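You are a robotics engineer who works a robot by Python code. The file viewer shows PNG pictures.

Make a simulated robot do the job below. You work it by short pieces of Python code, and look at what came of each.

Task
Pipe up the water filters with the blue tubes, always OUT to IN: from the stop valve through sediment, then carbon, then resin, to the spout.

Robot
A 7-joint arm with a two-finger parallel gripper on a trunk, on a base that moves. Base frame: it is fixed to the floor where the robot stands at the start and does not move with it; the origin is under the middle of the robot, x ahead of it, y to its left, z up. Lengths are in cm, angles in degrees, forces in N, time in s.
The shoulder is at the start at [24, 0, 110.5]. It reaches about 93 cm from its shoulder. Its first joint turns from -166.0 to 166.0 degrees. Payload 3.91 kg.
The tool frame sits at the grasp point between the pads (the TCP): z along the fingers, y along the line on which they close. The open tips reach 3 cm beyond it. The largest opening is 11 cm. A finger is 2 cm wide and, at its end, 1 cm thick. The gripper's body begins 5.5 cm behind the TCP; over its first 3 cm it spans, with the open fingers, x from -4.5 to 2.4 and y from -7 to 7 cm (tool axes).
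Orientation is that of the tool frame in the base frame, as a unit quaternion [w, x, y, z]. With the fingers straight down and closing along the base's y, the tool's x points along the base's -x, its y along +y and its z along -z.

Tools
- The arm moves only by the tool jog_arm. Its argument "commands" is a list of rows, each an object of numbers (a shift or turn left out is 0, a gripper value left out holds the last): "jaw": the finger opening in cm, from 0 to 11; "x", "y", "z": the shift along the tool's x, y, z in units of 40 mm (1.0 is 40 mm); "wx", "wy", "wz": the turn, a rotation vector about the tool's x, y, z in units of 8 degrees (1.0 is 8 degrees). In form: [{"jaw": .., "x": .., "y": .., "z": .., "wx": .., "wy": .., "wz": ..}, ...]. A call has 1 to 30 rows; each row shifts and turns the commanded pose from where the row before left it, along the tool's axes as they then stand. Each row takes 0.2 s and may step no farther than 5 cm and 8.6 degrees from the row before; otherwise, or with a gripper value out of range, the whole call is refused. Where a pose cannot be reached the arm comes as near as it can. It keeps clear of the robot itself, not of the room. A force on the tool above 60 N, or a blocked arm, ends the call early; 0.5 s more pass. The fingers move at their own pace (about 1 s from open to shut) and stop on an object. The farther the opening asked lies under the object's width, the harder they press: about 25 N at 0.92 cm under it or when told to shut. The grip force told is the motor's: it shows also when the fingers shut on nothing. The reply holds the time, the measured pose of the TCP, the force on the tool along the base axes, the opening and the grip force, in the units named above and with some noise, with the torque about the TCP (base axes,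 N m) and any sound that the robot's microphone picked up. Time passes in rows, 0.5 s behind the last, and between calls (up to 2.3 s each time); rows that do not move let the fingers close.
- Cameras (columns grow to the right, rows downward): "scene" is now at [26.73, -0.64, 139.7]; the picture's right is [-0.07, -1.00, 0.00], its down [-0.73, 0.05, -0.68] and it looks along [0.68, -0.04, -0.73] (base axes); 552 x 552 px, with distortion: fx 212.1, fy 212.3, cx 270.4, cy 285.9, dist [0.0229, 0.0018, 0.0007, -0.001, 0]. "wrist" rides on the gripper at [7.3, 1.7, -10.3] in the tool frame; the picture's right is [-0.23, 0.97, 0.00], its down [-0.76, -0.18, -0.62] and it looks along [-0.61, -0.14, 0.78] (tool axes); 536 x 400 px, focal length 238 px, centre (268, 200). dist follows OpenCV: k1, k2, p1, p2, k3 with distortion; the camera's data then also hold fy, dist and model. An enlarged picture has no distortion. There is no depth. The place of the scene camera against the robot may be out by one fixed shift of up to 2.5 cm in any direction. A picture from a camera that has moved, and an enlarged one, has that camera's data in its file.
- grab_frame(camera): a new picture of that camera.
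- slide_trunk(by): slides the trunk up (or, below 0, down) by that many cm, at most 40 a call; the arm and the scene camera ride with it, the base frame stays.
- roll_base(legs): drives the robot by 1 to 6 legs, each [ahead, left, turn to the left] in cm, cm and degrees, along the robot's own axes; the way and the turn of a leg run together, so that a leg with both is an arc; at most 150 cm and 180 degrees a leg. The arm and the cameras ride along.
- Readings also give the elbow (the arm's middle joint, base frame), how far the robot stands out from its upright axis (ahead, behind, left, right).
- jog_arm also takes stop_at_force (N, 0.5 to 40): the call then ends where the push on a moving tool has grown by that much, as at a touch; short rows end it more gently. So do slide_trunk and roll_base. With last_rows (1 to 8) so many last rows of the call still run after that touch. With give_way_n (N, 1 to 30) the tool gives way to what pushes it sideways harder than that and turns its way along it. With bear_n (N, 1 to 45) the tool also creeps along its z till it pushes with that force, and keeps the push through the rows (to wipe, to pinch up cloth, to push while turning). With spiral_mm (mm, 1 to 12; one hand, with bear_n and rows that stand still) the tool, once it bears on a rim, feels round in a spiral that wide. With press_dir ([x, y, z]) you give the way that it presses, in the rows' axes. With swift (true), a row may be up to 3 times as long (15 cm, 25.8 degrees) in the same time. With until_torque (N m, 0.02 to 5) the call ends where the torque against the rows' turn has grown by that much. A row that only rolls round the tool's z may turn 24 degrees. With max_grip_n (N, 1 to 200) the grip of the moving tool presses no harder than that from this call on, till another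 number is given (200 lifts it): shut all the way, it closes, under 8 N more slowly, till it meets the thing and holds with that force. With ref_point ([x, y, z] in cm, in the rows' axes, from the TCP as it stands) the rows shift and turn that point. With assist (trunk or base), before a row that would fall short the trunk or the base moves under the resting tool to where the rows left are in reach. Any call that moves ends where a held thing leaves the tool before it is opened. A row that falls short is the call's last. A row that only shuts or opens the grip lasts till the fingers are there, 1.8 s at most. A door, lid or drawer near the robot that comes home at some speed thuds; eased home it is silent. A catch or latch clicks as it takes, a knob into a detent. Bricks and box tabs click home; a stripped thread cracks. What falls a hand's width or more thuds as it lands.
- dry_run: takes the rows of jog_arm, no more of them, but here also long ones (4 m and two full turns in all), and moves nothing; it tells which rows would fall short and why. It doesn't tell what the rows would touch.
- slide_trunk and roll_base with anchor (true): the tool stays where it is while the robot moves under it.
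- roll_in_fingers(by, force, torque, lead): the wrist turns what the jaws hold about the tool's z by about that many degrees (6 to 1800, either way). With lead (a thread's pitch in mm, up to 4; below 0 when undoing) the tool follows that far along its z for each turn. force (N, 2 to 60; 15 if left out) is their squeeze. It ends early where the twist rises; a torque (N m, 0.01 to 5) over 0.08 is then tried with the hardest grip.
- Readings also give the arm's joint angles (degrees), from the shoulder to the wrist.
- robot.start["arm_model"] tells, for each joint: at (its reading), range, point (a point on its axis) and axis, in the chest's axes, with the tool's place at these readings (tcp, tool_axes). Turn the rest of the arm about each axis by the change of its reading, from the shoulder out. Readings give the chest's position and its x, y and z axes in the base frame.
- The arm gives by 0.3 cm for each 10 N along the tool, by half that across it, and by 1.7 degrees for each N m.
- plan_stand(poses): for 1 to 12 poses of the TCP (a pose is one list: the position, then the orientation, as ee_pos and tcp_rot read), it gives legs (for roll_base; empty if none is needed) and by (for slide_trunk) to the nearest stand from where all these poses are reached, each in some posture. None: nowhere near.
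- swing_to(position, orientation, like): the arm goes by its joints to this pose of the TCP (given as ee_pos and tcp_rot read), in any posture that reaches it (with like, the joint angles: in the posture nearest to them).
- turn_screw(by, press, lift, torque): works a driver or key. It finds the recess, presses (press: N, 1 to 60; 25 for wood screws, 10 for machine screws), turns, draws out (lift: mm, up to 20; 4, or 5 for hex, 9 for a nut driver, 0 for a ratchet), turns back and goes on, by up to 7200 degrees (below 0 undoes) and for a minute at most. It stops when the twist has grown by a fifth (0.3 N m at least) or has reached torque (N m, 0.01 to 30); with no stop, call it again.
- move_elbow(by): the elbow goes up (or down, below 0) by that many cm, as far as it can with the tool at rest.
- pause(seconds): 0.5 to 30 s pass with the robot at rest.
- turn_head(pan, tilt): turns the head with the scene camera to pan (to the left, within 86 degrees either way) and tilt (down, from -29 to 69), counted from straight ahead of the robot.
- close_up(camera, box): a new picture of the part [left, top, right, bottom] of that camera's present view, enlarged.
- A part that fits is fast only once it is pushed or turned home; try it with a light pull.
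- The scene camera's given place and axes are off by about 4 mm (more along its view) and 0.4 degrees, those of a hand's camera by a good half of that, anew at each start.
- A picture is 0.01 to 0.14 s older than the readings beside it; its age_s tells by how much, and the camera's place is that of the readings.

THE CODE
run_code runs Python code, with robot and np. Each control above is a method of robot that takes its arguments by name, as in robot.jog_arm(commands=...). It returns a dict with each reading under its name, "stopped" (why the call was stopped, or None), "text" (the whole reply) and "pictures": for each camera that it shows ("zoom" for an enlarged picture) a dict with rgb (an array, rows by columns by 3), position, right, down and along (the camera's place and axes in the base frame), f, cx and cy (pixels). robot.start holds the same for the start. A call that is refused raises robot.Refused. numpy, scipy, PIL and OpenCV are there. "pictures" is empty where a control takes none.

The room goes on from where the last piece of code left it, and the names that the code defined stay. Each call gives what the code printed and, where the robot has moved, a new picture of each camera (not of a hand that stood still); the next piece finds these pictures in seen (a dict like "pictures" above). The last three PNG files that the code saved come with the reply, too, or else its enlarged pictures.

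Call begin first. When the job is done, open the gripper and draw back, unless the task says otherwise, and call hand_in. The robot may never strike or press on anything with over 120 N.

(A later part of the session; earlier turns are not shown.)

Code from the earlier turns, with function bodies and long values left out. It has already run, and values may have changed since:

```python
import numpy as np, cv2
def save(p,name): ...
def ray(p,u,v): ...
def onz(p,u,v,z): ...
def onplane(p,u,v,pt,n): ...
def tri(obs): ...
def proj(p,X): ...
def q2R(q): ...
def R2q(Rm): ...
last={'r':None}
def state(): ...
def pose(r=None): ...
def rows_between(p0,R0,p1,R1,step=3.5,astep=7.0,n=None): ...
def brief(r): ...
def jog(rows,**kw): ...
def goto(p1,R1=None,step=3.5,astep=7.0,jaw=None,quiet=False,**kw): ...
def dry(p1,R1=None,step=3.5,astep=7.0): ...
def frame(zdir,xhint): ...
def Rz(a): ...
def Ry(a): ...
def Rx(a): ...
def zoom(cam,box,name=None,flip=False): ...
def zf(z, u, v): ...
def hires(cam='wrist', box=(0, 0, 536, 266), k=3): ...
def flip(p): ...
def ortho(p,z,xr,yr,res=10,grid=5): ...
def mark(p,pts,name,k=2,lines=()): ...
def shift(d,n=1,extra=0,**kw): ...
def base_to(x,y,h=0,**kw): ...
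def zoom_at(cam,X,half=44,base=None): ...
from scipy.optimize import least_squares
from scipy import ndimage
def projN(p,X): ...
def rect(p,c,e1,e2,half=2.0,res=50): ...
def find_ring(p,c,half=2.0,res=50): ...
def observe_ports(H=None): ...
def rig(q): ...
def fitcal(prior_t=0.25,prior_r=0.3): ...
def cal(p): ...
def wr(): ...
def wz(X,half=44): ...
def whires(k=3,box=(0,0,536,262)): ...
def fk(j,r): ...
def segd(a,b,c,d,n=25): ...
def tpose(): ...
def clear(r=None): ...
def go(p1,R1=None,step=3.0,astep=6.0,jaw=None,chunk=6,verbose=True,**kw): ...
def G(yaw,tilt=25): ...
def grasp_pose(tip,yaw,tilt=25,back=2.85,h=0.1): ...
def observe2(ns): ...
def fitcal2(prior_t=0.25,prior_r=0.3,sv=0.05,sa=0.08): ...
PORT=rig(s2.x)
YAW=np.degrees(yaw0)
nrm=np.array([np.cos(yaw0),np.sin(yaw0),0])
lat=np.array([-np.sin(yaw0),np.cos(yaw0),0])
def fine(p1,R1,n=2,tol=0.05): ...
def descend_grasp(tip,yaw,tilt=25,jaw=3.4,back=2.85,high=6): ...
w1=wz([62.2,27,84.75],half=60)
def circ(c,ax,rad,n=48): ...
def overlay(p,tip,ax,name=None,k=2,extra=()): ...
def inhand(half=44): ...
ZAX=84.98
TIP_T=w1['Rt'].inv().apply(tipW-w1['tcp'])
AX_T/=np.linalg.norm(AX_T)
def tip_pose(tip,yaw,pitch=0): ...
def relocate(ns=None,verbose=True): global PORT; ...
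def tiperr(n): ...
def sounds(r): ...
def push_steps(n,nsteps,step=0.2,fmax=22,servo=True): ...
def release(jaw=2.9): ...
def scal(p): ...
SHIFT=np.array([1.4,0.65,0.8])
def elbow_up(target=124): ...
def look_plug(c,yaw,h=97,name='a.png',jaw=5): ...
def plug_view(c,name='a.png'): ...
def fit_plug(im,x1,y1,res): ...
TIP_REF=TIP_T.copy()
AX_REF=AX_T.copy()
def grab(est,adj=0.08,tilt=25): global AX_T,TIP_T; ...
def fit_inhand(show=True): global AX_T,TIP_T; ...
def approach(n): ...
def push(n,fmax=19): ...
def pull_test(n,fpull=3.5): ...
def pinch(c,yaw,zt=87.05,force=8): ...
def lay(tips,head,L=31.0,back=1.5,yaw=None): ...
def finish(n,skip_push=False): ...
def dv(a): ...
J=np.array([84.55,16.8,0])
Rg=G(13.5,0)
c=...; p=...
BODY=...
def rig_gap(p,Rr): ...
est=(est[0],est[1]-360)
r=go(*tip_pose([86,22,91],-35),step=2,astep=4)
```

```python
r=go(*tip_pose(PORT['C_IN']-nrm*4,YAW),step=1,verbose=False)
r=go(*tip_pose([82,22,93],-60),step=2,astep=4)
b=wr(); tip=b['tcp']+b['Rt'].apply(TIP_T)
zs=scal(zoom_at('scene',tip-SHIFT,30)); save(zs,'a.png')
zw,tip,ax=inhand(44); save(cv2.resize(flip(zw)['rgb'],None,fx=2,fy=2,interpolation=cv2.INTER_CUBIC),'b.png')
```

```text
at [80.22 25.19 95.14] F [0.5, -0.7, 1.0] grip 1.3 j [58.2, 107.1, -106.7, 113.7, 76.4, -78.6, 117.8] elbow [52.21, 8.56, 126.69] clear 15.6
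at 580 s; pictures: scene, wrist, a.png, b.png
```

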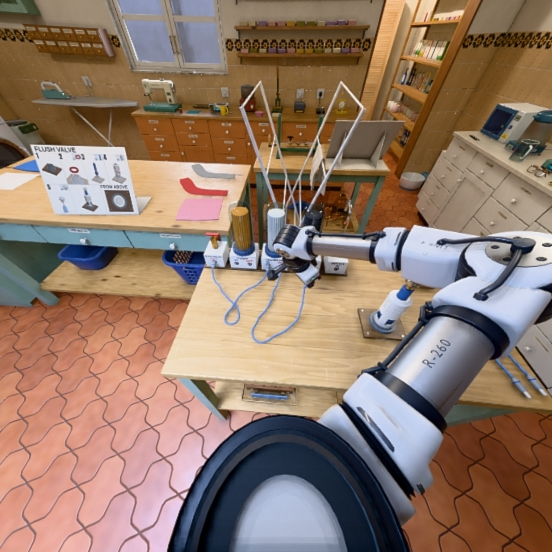

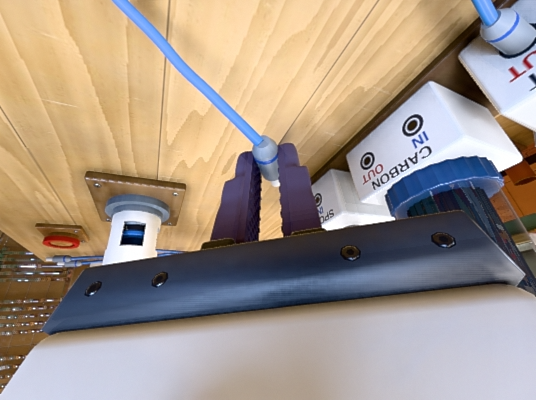

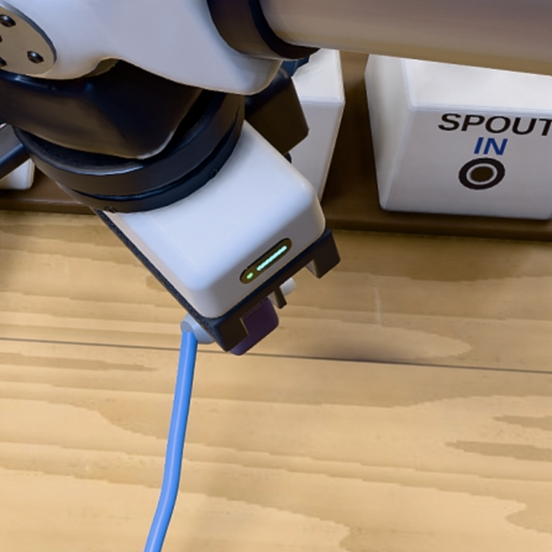

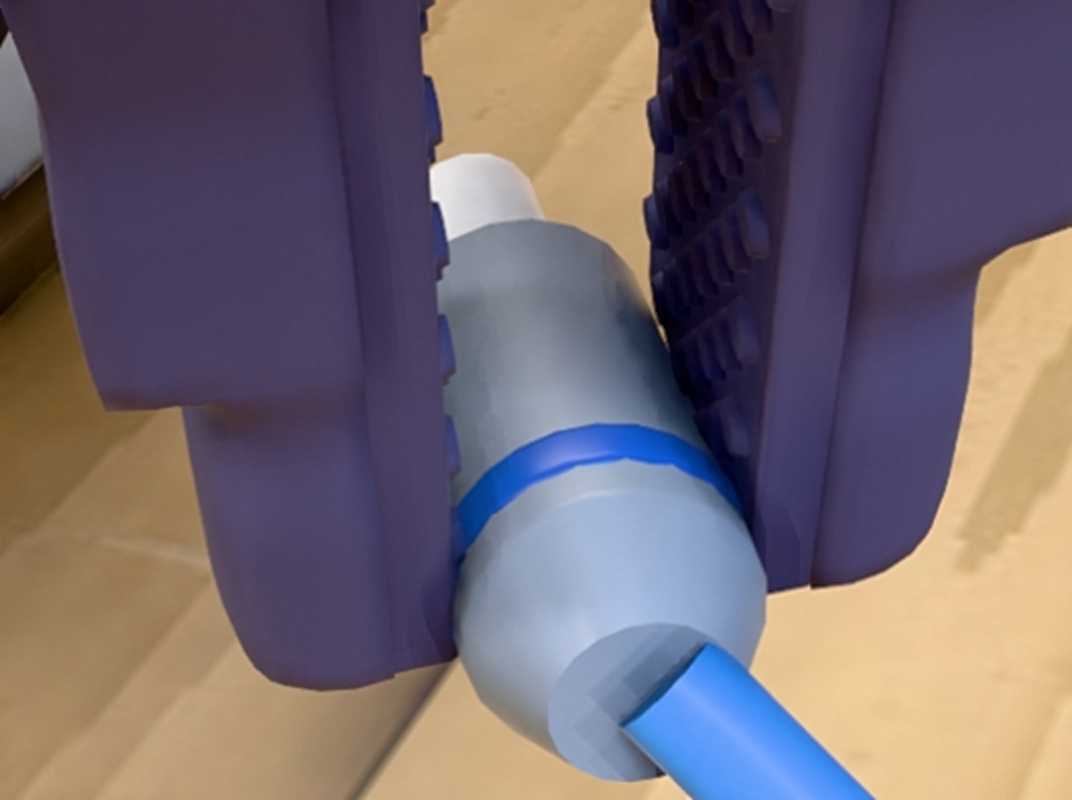

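```python
zf_=flip(zw)
def geo5(q):
    tilt0=np.arctan2(AX_REF[2],-AX_REF[0]); t=tilt0+np.radians(q[2]); a=np.array([-np.cos(t),np.radians(q[4]),np.sin(t)]); a/=np.linalg.norm(a)
    u0=np.array([-np.sin(tilt0),0,-np.cos(tilt0)]); g=TIP_REF-AX_REF*3.0+AX_REF*q[0]+u0*q[1]+np.array([0,q[3],0])
    return g+a*3.0,a
def fit_pts(z,groups,k=2,sy=0.05):
    def res(q):
        tp,a=geo5(q); tpw=z['tcp']+z['Rt'].apply(tp); aw=z['Rt'].apply(a); out=[]
        for s_,rad,pts in groups:
            c=tpw-aw*s_
            for u,v in pts:
                X=onplane(z,(u+0.5)/k-0.5,(v+0.5)/k-0.5,c,aw); out.append((np.linalg.norm(X-c)-rad)/0.01)
        return np.r_[out,q[3]/sy,q[4]/1.0,q[2]/5]
    s_=least_squares(res,np.zeros(5)); cov=np.linalg.inv(s_.jac.T@s_.jac); print(s_.x,'sd',np.sqrt(np.diag(cov)),'rms',np.sqrt(np.mean(s_.fun[:-3]**2))*0.01); return s_
grp=[(0.15,0.4,[(432,172),(445,159),(475,153),(505,158),(525,180)]),(1.5,0.745,[(450,242),(490,224),(533,219),(570,224),(602,241),(625,268)]),
(3.55,0.765,[(462,502),(500,462),(550,432),(605,423),(660,432),(700,453),(730,487)]),(3.88,0.765,[(470,548),(510,503),(555,476),(610,461),(670,466),(712,486)]),
(4.72,0.45,[(549,715),(566,668),(600,639),(655,624),(700,631),(640,781),(590,772),(560,747)]),(4.12,0.745,[(766,595),(766,625),(455,615),(462,665)])]
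for sy in (0.1,0.01): s5=fit_pts(zf_,grp,sy=sy)
print((s5.fun[:-3]*0.01).round(2))
tp,a=geo5(s5.x); overlay(zf_,zf_['tcp']+zf_['Rt'].apply(tp),zf_['Rt'].apply(a),'a.png'); print(tp)
```

```text
[ 0.03 -0.42 -0.18 -0.02 -0.05] sd [0.03 0.02 0.13 0.01 0.1 ] rms 0.013757631785494976
[ 0.01 -0.4  -0.12 -0.01 -0.03] sd [0.03 0.02 0.12 0.   0.1 ] rms 0.013814110160401879
[-0.01  0.02  0.02  0.02 -0.01 -0.02 -0.01 -0.01  0.   -0.   -0.01 -0.01
 -0.01  0.01 -0.   -0.01 -0.01  0.   -0.01 -0.01 -0.    0.01  0.   -0.
 -0.    0.    0.01  0.    0.01  0.   -0.01 -0.02  0.    0.02  0.05  0.01]
[-2.71 -0.    4.14]
at 580 s; pictures: a.png
```

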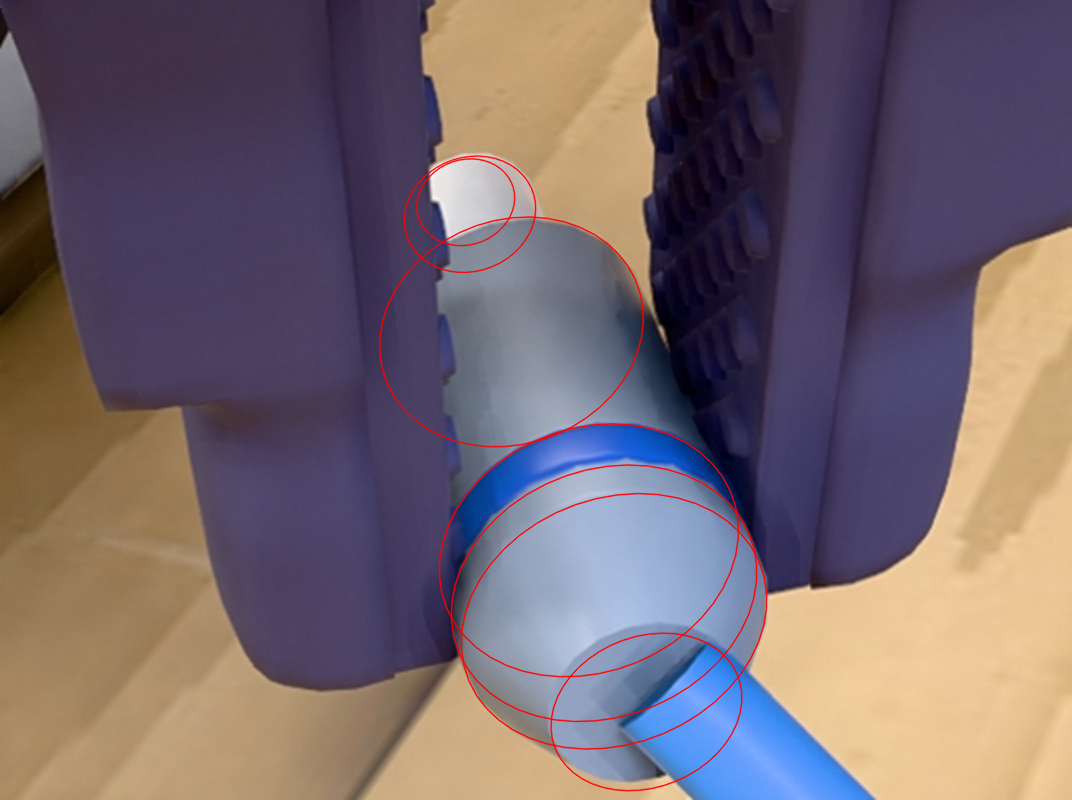

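```python
ARCS=[(0.13,0.4,(-15,40)),(1.5,0.745,(-22,50)),(3.55,0.765,(-50,55)),(3.88,0.765,(-48,50)),(4.72,0.46,(-90,20))]
def snap_fit(z,q0,sy=0.03,it=4,win=0.06):
    f=np.asarray(z['rgb']).astype(float); f=np.stack([ndimage.gaussian_filter(f[...,i],0.8) for i in range(3)],-1); q=np.array(q0,float)
    for k in range(it):
        tp,a=geo5(q); u=np.cross(a,[0,-1.,0]); u/=np.linalg.norm(u); u*=-np.sign(u[2]); side=np.cross(a,u); side*=-np.sign(side[1]); groups=[]
        for s_,rad,rg in ARCS:
            pts=[]; dd=np.linspace(-win,win,25)
            for th in np.radians(np.linspace(rg[0],rg[1],16)):
                dr=np.cos(th)*u+np.sin(th)*side
                X=z['tcp']+z['Rt'].apply(tp-a*s_+(rad+dd[:,None])*dr); uu,vv=projN(z,X)
                v=np.stack([ndimage.map_coordinates(f[...,i],[vv,uu],order=1,mode='nearest') for i in range(3)],-1)
                g=np.linalg.norm(v[3:]-v[:-3],axis=1); i=np.argmax(g)
                if g[i]>5 and 0<i<len(g)-1: pts.append(((uu[i+1]+uu[i+2])/2,(vv[i+1]+vv[i+2])/2))
            groups.append((s_,rad,pts))
        def res(q):
            tp,a=geo5(q); tpw=z['tcp']+z['Rt'].apply(tp); aw=z['Rt'].apply(a); out=[]
            for s_,rad,pts in groups:
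                c=tpw-aw*s_
                for uu,vv in pts: out.append((np.linalg.norm(onplane(z,uu,vv,c,aw)-c)-rad)/0.01)
            return np.r_[out,q[3]/sy*2,q[4]/0.5,q[2]/3]
        s_=least_squares(res,q,loss='soft_l1'); q=s_.x
    return q,[len(g[2]) for g in groups],round(float(np.median(np.abs(s_.fun)))*0.01,3)
for q0 in ([0,0,0,0,0],[0.3,-0.17,0,-0.03,0],[-0.3,0.17,0,0.03,0]): print('ref',snap_fit(w1,q0))
for q0 in ([0,-0.4,0,0,0],[-0.47,-0.13,0,0.04,0]): print('now',snap_fit(zw,q0))
```

```text
ref (array([ 0.23, -0.14, -0.76, -0.03,  0.04]), [16, 15, 16, 16, 11], 0.005)
ref (array([ 0.23, -0.14, -0.78, -0.03,  0.06]), [16, 15, 16, 16, 11], 0.004)
ref (array([ 0.24, -0.14, -0.79, -0.03,  0.08]), [16, 15, 16, 16, 11], 0.004)
now (array([ 0.1 , -0.47, -0.39, -0.03, -0.05]), [16, 16, 15, 16, 16], 0.003)
now (array([ 0.1 , -0.46, -0.38, -0.03, -0.03]), [16, 16, 15, 16, 16], 0.003)
at 580 s; pictures: none, as the robot has not moved
```

```python
BIAS=np.array([0.12,-0.07,-0.7,-0.02,0.0]); QH=np.array([0.1,-0.47,-0.39,-0.03,0.])
def set_inhand(q):
    global TIP_T,AX_T,QH
    QH=np.array(q); qq=QH-BIAS; qq[4]=0; TIP_T,AX_T=geo5(qq)
def fit_inhand(show=True,fresh=None):
    fresh=show if fresh is None else fresh
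    z,tip,ax=inhand(44)
    if fresh:
        cands=[snap_fit(z,[0.15,u_,-0.6,-0.03,0],it=2) for u_ in np.arange(-0.6,0.25,0.08)]
        cands.sort(key=lambda c:-(sum(c[1])-1500*c[2])); q,n_,m=snap_fit(z,cands[0][0])
    else: q,n_,m=snap_fit(z,QH)
    print('inhand',q,n_,m)
    if fresh or (sum(n_)>55 and np.abs(q-QH)[:2].max()>0.25): set_inhand(q); print(' taken')
    if show:
        tp,a=geo5(q); overlay(flip(z),z['tcp']+z['Rt'].apply(tp),z['Rt'].apply(a),'b.png',k=1)
fit_inhand(); print(TIP_T)
r=go(*tip_pose([86,24,91],-30),step=2,astep=4)
approach('C_IN')
```

```text
inhand [ 0.1  -0.46 -0.39 -0.03 -0.06] [16, 16, 15, 16, 15] 0.003
 taken
[-2.68  0.    4.14]
at [82.32 26.06 93.62] F [0.2, -0.2, -0.9] grip 1.3 j [61.2, 106.1, -108.2, 114.9, 70.4, -65.2, 91.1] elbow [50.37, 7.56, 125.8] clear 14.1
at [86.24 26.32 92.14] F [0.0, 0.6, 0.4] grip 1.3 j [61.5, 102.6, -109.6, 108.3, 72.3, -52.6, 60.6] elbow [50.62, 6.87, 123.86] clear 11.9
rings ['SP_IN'] shift [0.05 0.09 0.12] res 0.005778564424367971
inhand [ 0.11 -0.47 -0.43 -0.04 -0.19] [16, 16, 16, 16, 16] 0.003
rings ['C_OUT', 'SP_IN'] shift [ 0.01  0.09 -0.02] res 0.006205421821130486
err [-0.46 -0.02 -0.02] [-0.06 -0.16]
at 587 s; pictures: scene, wrist, b.png, a.png
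```

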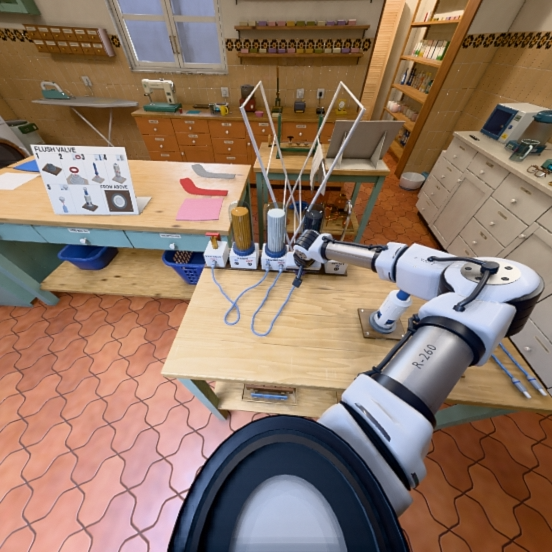

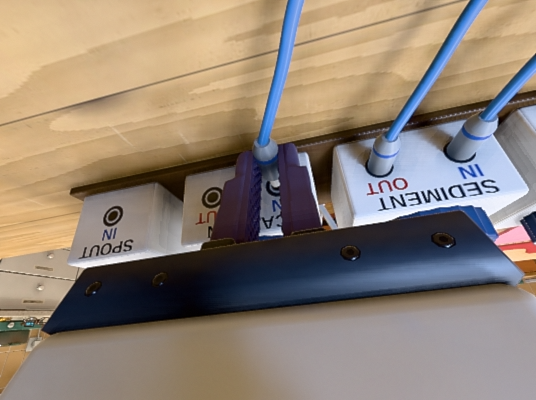

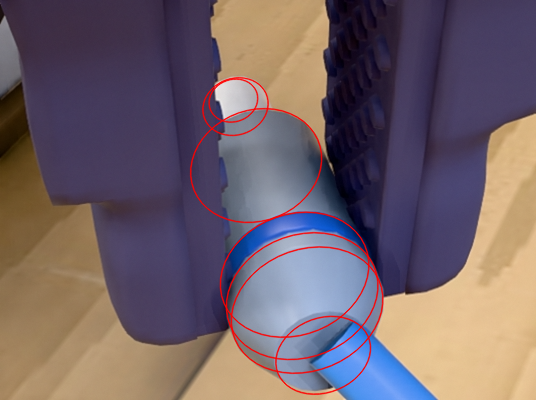

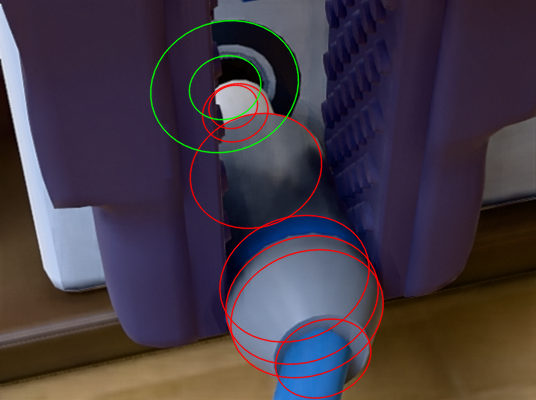

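```python
def push(n,fmax=18):
    snap=False; F=np.zeros(3); log=[]
    for i in range(26):
        e,a=tiperr(n)
        d=nrm*(0.2 if e[0]<-0.25 else 0.15)
        side=F-nrm*(F@nrm); m=np.linalg.norm(side)
        if m>1.0: d=d+side/m*min(0.05,0.012*(m-0.5))
        r=shift(d,1,3); F=np.array(r['mean force']); e,a=tiperr(n); sn=sounds(r); snap|=any('snap' in x for x in sn)
        log.append('%.2f:%.0f,%.0f,%.0f%s'%(e[0],F@nrm,F@lat,F[2],sn if sn else ''))
        if r['stopped'] or -F@nrm>fmax or (e[0]<0.45 and -F@nrm>9): break
    print(' | '.join(log)); print('final',e,'snap',snap); return snap and e[0]>1.1
finish('C_IN')
```

```text
-0.26:0,0,0 | -0.23:-0,-0,-0 | -0.12:-0,-0,-0 | 0.10:0,0,-0 | 0.16:-0,0,-0 | 0.39:-1,-1,-2 | 0.53:-3,-1,-3 | 0.60:-4,-1,-3 | 0.82:-3,-1,-1 | 0.88:-3,-0,-3 | 1.02:-5,-1,-1 | 1.06:-6,-1,-1 | 1.10:-8,-1,-0 | 1.10:-11,-2,-0 | 1.24:-12,-2,-0 | 1.54:-9,-1,-1['heard: snap'] | 1.60:-10,-0,-1 | 1.66:-15,-0,-1 | 1.61:-20,-1,-0
final [ 1.61 -0.06 -0.11] snap True
pull 1.62:-14.8 | 1.67:-9.5 | 1.75:-4.3 | 1.70:-1.3 | 1.57:2.5 | 1.65:5.5  rest [0.55, 0.19, -1.62] ok True
open 2.9 [-0.06, 0.01, -0.26]
None
at [ 82.09  25.91 102.31] F [-0.5, 0.1, 0.4] grip 2.9 j [71.0, 108.0, -95.3, 116.8, 82.7, -61.9, 56.0] elbow [45.26, 5.08, 127.56] clear 13.6
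at 615 s; pictures: scene, wrist, a.png
```

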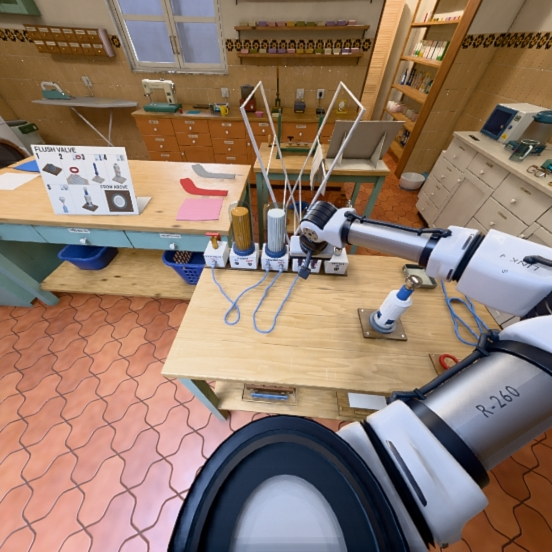

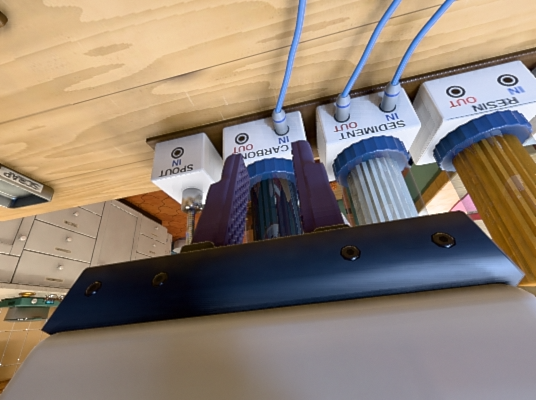

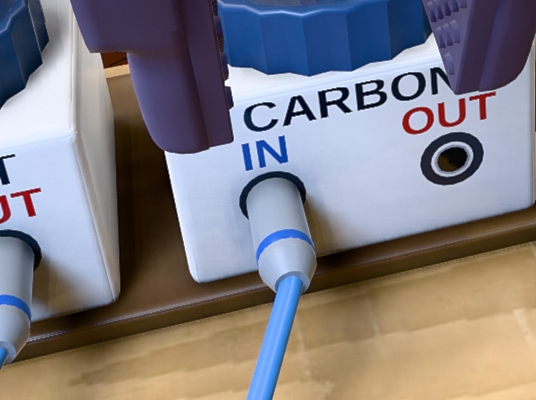

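```python
BIAS=np.array([0.22,-0.13,-0.3,-0.025,0.0])
r=go([70,25,122],G(10,0),jaw=3)
r=go([66,18,124],G(0,0))
base_to(6,-8); r=state()
r=go([74,-28,112],G(45,0))
r=go([80.5,-28.5,99],G(90,0))
w=wz([80,-28.5,85],130); save(ortho(w,85.1,(72,86),(-36,-22),40,1),'a.png')
```

```text
at [ 69.95  24.95 122.46] F [-0.9, 0.3, -0.4] grip 3.04 j [77.5, 114.2, -66.4, 107.4, 121.2, -102.7, 28.8] elbow [41.08, 5.27, 132.85] clear 22.8
at [ 66.14  17.92 123.8 ] F [-0.2, -0.2, 0.4] grip 3.04 j [87.8, 112.2, -62.6, 107.6, 120.5, -107.1, 30.3] elbow [35.43, 3.39, 131.89] clear 20.8
base [6.72, -8.52, 0.7] None
at [ 74.08 -27.98 112.27] F [-0.1, -0.9, 0.3] grip 3.04 j [78.1, 101.5, -75.4, 103.1, 104.7, -101.5, -16.1] elbow [41.66, -41.83, 124.78] clear 19.9
at [ 80.79 -28.69  98.88] F [0.1, -0.4, -0.2] grip 3.04 j [70.0, 91.5, -86.5, 94.2, 91.7, -93.2, -65.1] elbow [46.97, -41.0, 117.27] clear 21.5
at 629 s; pictures: scene, wrist, a.png
```

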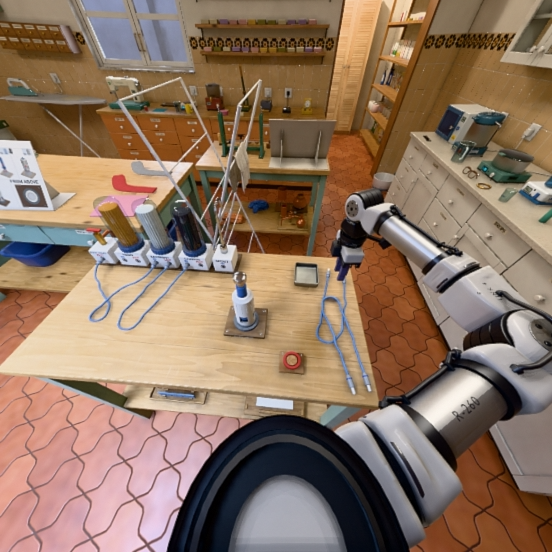

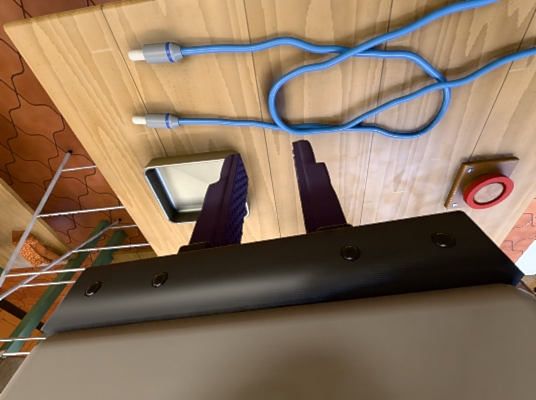

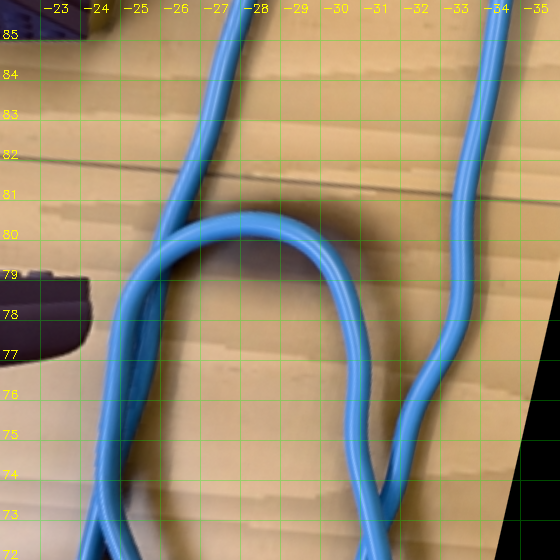

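```python
elbow_up(123)
pinch([80.3,-28.7],88,zt=87.4)
r=go([77.5,-28.7,100],G(88,0),step=1.5)
r=go([71,-29,112],G(88,0),step=1.5)
save(zoom('scene',[270,220,450,420]),'a.png')
r=go([63,-29,124],G(88,0),step=1.5)
r=robot.pause(seconds=1.5); last['r']=r
```

```text
elbow [46.37, -39.67, 123.18] [69.8, 102.1, -96.4, 94.3, 101.6, -82.7, -66.1] None
at [ 80.34 -28.73  90.01] F [0.1, 1.0, -0.6] grip 2.63 j [69.0, 94.3, -103.2, 94.2, 93.6, -76.5, -63.1] elbow [46.9, -40.72, 118.67] clear 21.2
None [ 80.19 -28.78  87.45]
grip 0.61 8.5
at [ 77.67 -28.75 100.12] F [0.4, -0.2, -0.3] grip 0.57 j [74.4, 102.8, -94.5, 100.3, 101.9, -83.3, -62.6] elbow [43.76, -41.07, 124.09] clear 21.2
at [ 70.76 -29.13 111.91] F [-0.3, -0.1, 0.4] grip 0.57 j [85.6, 108.9, -79.0, 107.8, 111.4, -94.1, -62.1] elbow [37.23, -41.83, 128.52] clear 24.8
at [ 63.   -29.08 124.17] F [0.2, -0.2, -0.8] grip 0.57 j [94.2, 111.7, -60.0, 108.5, 121.8, -108.6, -61.7] elbow [31.71, -41.2, 131.31] clear 31.9
at 651 s; pictures: scene, wrist, a.png
```

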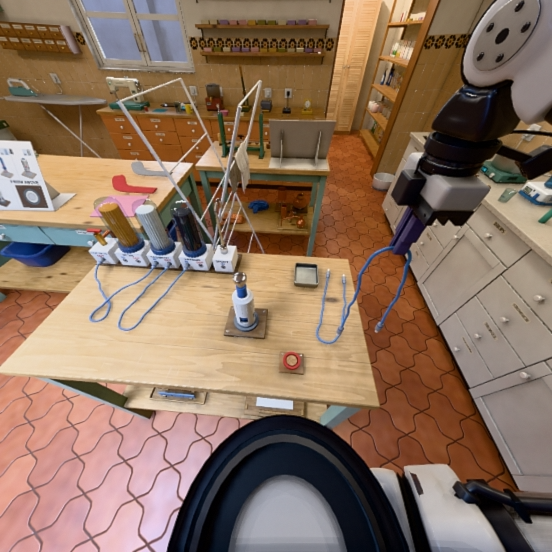

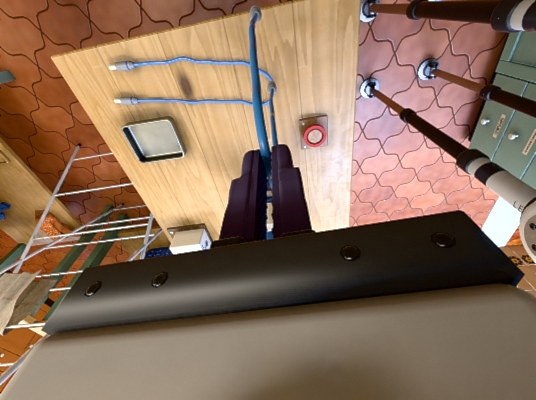

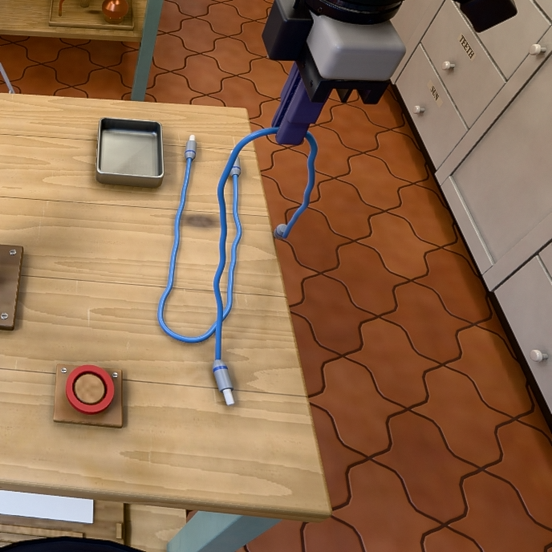

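```python
sS=scal(seen['scene']); sW=cal(seen['wrist'])
print(tri([(sW,255,14),(sS,379,328)]),tri([(sW,272,88),(sS,340,331)]))
r=go([58,-26,124],G(88,0),step=1.5)
base_to(4,14,0); r=state(); print(r['ee_pos'])
save(zoom('scene',[280,200,500,420]),'a.png')
base_to(4,40,0); r=robot.pause(seconds=1); last['r']=r; print(r['ee_pos'])
```

```text
(array([ 62.93, -36.17,  95.11]), [0.14, 0.14]) (array([ 63.08, -26.42,  92.9 ]), [0.17, 0.17])
at [ 58.17 -25.95 124.02] F [0.4, -0.4, -0.3] grip 0.57 j [99.7, 110.9, -54.3, 117.9, 126.9, -108.4, -55.8] elbow [28.02, -41.46, 130.94] clear 29.9
base [3.71, 13.46, 0.2] None
[55.24, -4.3, 124.02]
base [4.33, 40.47, -0.1] None
[55.67, 22.4, 124.02]
at 661 s; pictures: scene, wrist, a.png
```

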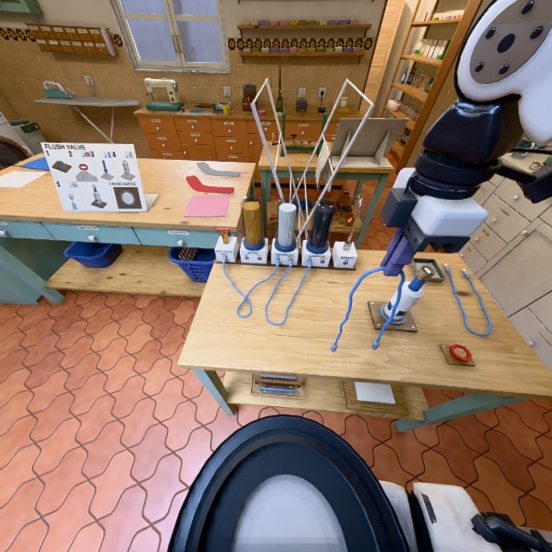

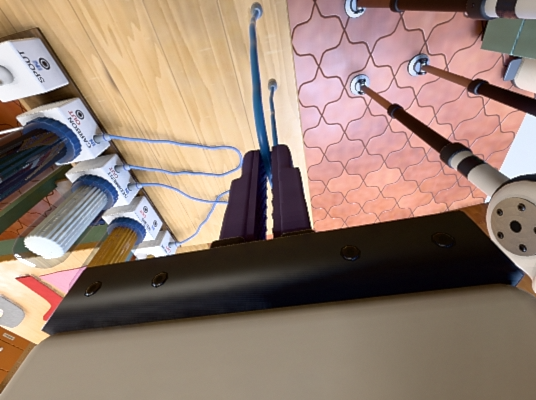

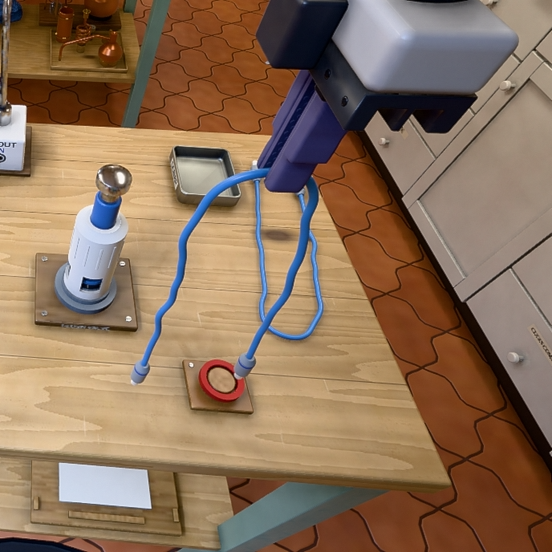

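```python
z=scal(zoom('scene',[170,220,430,400]))
save(ortho(z,84.5,(46,100),(-5,70),12,5),'a.png')
```

```text
at 661 s; pictures: a.png
```

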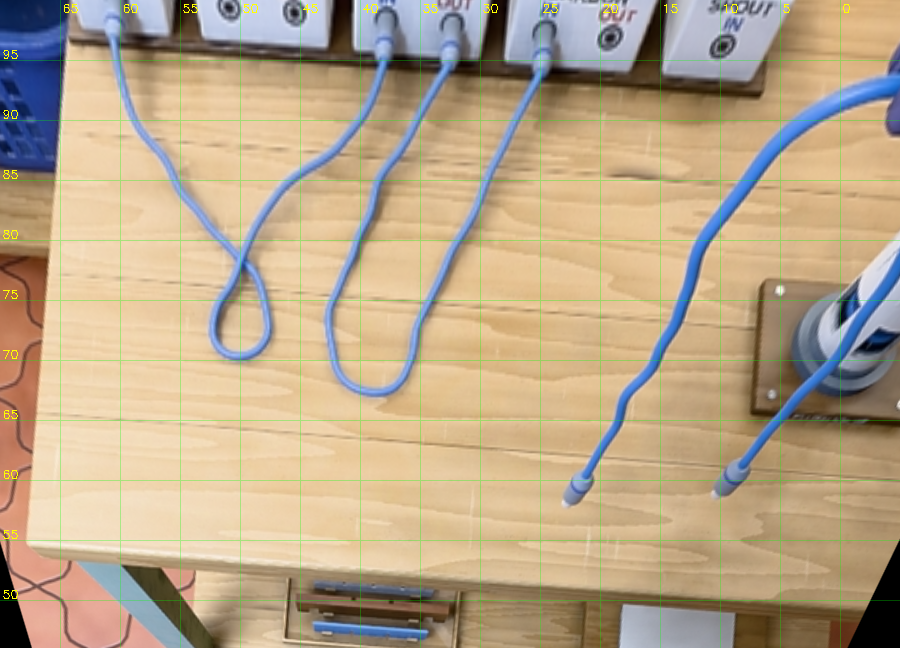

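```python
r=go([61,38,124],G(45,0),step=1.5,astep=4)
r=go([62.7,48,122],G(0,0),step=1.5,astep=4)
r=robot.pause(seconds=1.5); last['r']=r
r=go([62.7,48,116.5],G(0,0),step=1.0)
Rg=G(-3,0)
for q in ([62.5,42,114.5],[61.5,33,111],[60,24,106]): r=go(q,Rg,step=1.3,verbose=False)
save(zoom('scene',[200,220,430,400]),'a.png')
```

```text
at [ 61.17  37.82 124.04] F [-0.2, -0.1, -0.8] grip 0.57 j [74.7, 116.1, -56.6, 117.6, 129.5, -103.3, 10.5] elbow [39.36, 10.7, 133.92] clear 33.5
at [ 62.71  48.02 121.94] F [0.4, -0.9, -0.4] grip 0.57 j [55.4, 115.4, -61.3, 116.6, 126.1, -101.5, 71.5] elbow [48.98, 15.82, 133.26] clear 28.7
at [ 62.94  47.86 116.52] F [0.1, 0.9, -1.2] grip 0.57 j [55.7, 111.4, -66.4, 122.2, 120.7, -97.2, 73.0] elbow [49.58, 15.05, 130.93] clear 26.1
at 682 s; pictures: scene, wrist, a.png
```

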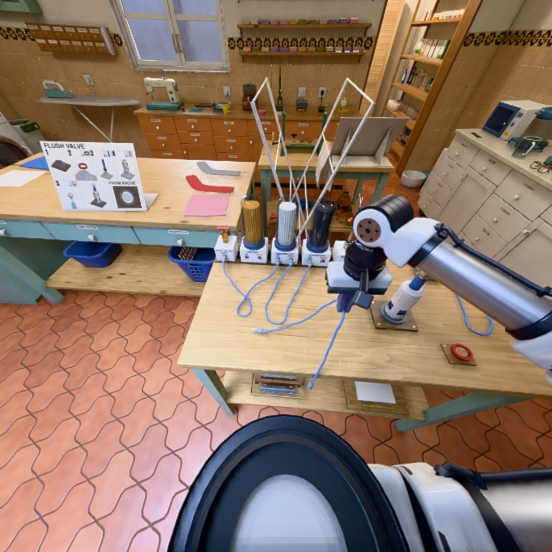

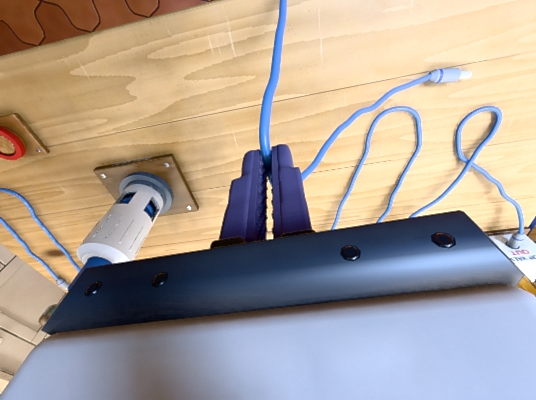

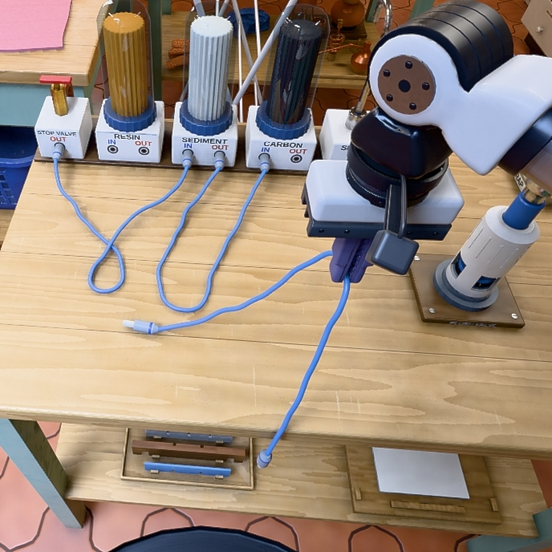

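```python
r=go([62,32,118],Rg,step=1.3,verbose=False)
r=go([64.5,31,124],G(-8,0),step=1.3)
r=robot.pause(seconds=2); last['r']=r
sS=scal(robot.grab_frame(camera='scene')['pictures']['scene']); sW=wr()
save(zoom('scene',[220,200,420,400]),'a.png')
```

```text
at [ 64.39  30.99 123.89] F [0.0, -0.2, -0.5] grip 0.57 j [78.0, 113.6, -59.8, 110.5, 123.7, -106.6, 51.9] elbow [37.9, 9.44, 132.16] clear 28.1
at 691 s; pictures: scene, wrist, a.png
```

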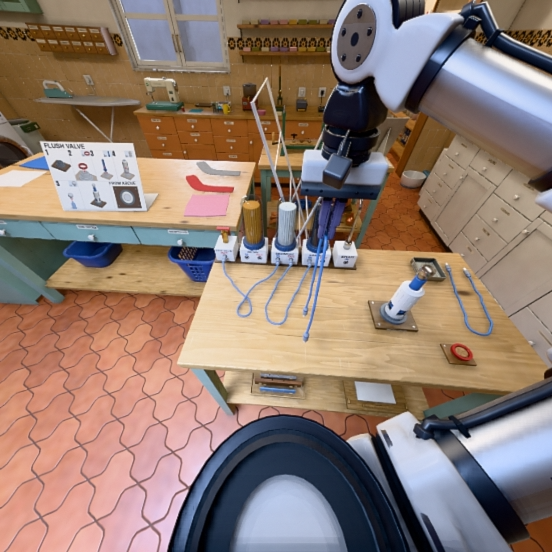

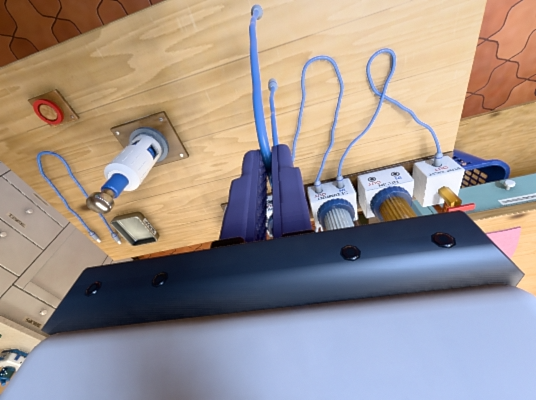

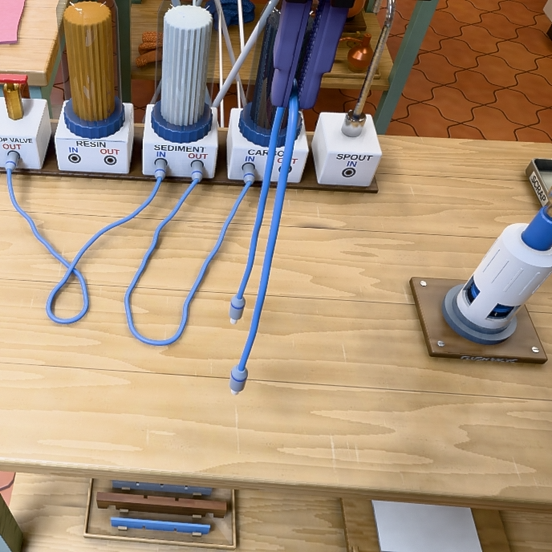

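```python
base_to(4,28,0); r=state()
Rg=G(-10,0)
r=go([66.5,33,122],Rg,step=1.2); r=robot.pause(seconds=2); last['r']=r
p,Rr=tpose()
path=[[66.5,33,118.5],[66,28,116],[65,22,113.5],[63,15,109]]
rows=[]; pc=p
for q in path: rows+=rows_between(pc,Rg,q,Rg,0.8); pc=np.array(q)
r=jog(rows); print(r['ee_pos'],clear())
save(zoom('scene',[170,220,400,400]),'a.png')
```

```text
base [3.94, 28.09, 0.1] None
at [ 66.5   32.8  121.88] F [-0.9, 0.4, -0.5] grip 0.57 j [56.8, 116.4, -65.2, 110.3, 123.5, -101.5, 72.6] elbow [47.76, 3.4, 133.59] clear 26.3
[63.28, 14.79, 109.07] {'upper': np.float64(30.0), 'fore': np.float64(19.2), 'wrist': np.float64(12.3), 'cam': np.float64(20.2), 'rail': np.float64(7.9)}
at 709 s; pictures: scene, wrist, a.png
```

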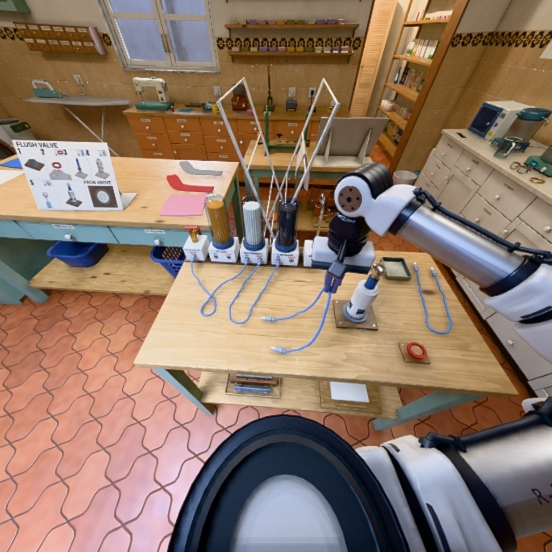

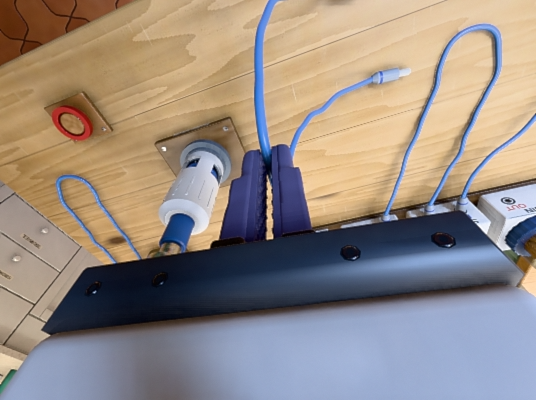

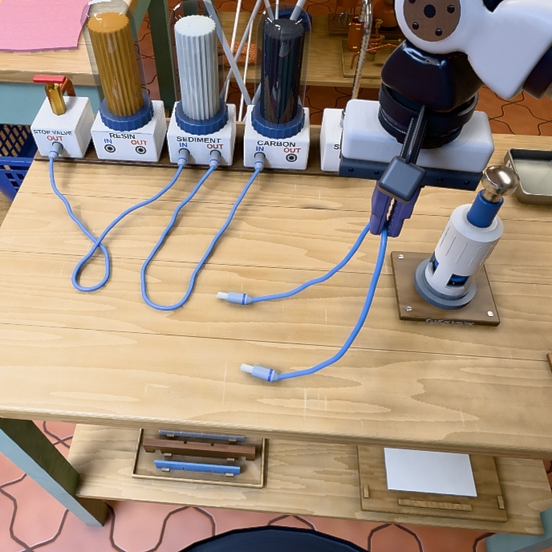

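```python
for q in ([60,8,103],[58,2.5,96],[57.5,-0.5,90],[57.5,-1,87.7]):
    r=go(q,Rg,step=1.2,stop_at_force=6)
r=jog([dict(jaw=2.4),dict(),dict()],max_grip_n=200)
p,Rr=tpose(); r=go(p+[0,0,8],Rr,step=1.5)
r=go([58,16,104],Rg,jaw=7)
r=go([62,28,104],G(45,0))
r=go([63,30,102],G(85,0))
H=whires(2); save(ortho(H,ZAX,(50,76),(16,44),24,2),'a.png')
```

```text
at [ 60.14   8.1  103.17] F [-0.4, -0.8, 0.0] grip 0.57 j [95.1, 94.5, -78.0, 126.3, 100.7, -97.1, 42.2] elbow [28.13, -8.08, 118.47] clear 4.5
at [58.13  2.23 96.19] F [0.4, 0.9, 0.7] grip 0.58 j [102.7, 88.9, -86.6, 124.7, 90.8, -93.1, 31.9] elbow [23.3, -7.73, 114.49] clear 4.3
at [57.32 -0.38 89.91] F [-0.8, 0.3, 0.0] grip 0.58 j [104.9, 84.6, -94.5, 121.3, 83.4, -89.0, 26.6] elbow [22.21, -7.46, 111.42] clear 4.5
at [57.64 -1.01 87.75] F [0.2, 0.4, 0.0] grip 0.58 j [104.7, 83.1, -96.9, 119.8, 80.5, -87.6, 25.2] elbow [22.31, -7.1, 110.21] clear 4.0
at [57.64 -1.04 95.71] F [0.3, 0.8, -0.2] grip 2.38 j [104.5, 89.0, -87.7, 120.9, 90.2, -92.6, 25.9] elbow [22.09, -7.43, 114.7] clear 4.2
at [ 57.83  16.03 103.77] F [-0.2, 0.6, 0.5] grip 6.93 j [90.5, 94.5, -76.8, 136.3, 102.8, -95.7, 56.9] elbow [30.91, -7.62, 120.03] clear 9.2
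at [ 62.03  27.93 104.34] F [-1.4, -0.2, 0.1] grip 6.93 j [66.7, 94.0, -76.6, 132.8, 102.1, -97.4, 22.2] elbow [45.19, -3.27, 119.59] clear 16.8
at [ 63.02  30.13 101.76] F [-0.1, -0.2, -0.3] grip 6.93 j [62.4, 90.5, -79.0, 132.0, 97.6, -97.7, -15.0] elbow [47.56, -2.06, 116.93] clear 14.6
at 734 s; pictures: scene, wrist, a.png
```

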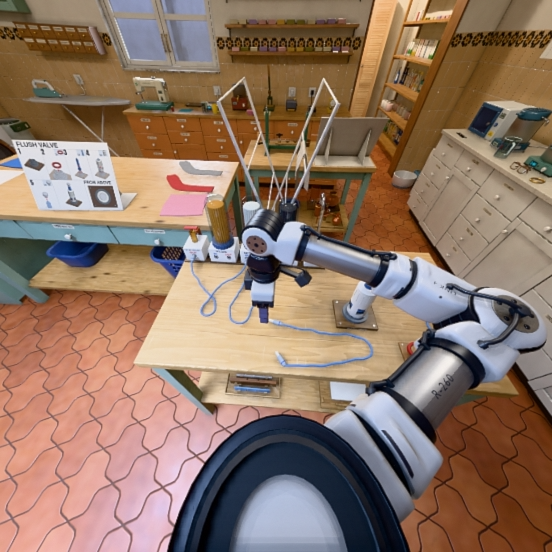

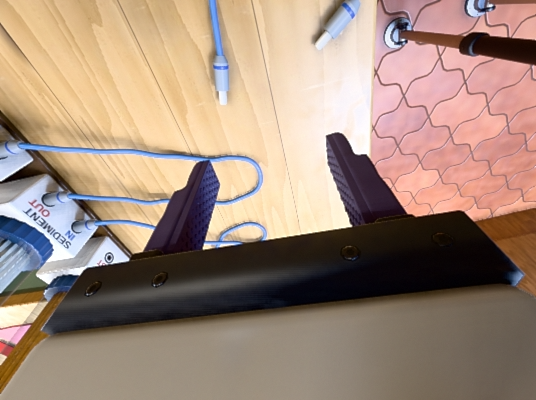

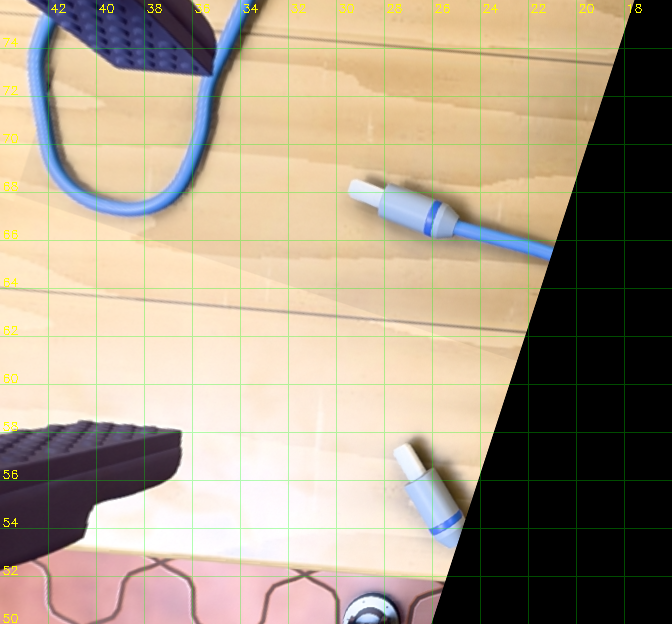

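```python
elbow_up(123)
est=look_plug([67.4,27.3],70,name='c.png')
grab(est,adj=0.1)
fit_inhand()
```

```text
elbow [46.48, -1.96, 122.83] [64.0, 100.8, -83.0, 131.9, 102.5, -87.8, -16.7] None
at [67.73 28.19 96.98] F [-0.4, -0.3, -0.7] grip 4.96 j [62.0, 97.3, -91.8, 124.4, 95.3, -84.4, -7.9] elbow [47.57, -2.0, 120.59] clear 13.4
score 1.16
plug tip [68.22 29.53] yaw 69.1
at [66.94 25.44 93.28] F [0.3, 0.3, 0.6] grip 3.34 j [81.3, 82.1, -94.5, 128.4, 90.7, -68.2, -24.1] elbow [36.88, -6.6, 111.61] clear 9.2
touch [66.7  25.72 87.05] planned [66.72 25.58 87.3 ]
grip 1.28 24.9 [0.05, 0.11, 0.24]
tip in hand by plan [-2.69 -0.21  3.67]
at [66.69 25.76 92.13] F [-0.5, -0.5, -1.6] grip 1.28 j [81.2, 81.0, -95.6, 128.4, 89.4, -68.4, -23.7] elbow [36.48, -6.5, 110.52] clear 9.0
inhand [-0.12 -0.32 -1.21 -0.03 -0.13] [16, 16, 16, 15, 15] 0.004
 taken
at 747 s; pictures: scene, wrist, c.png, a.png, b.png
```

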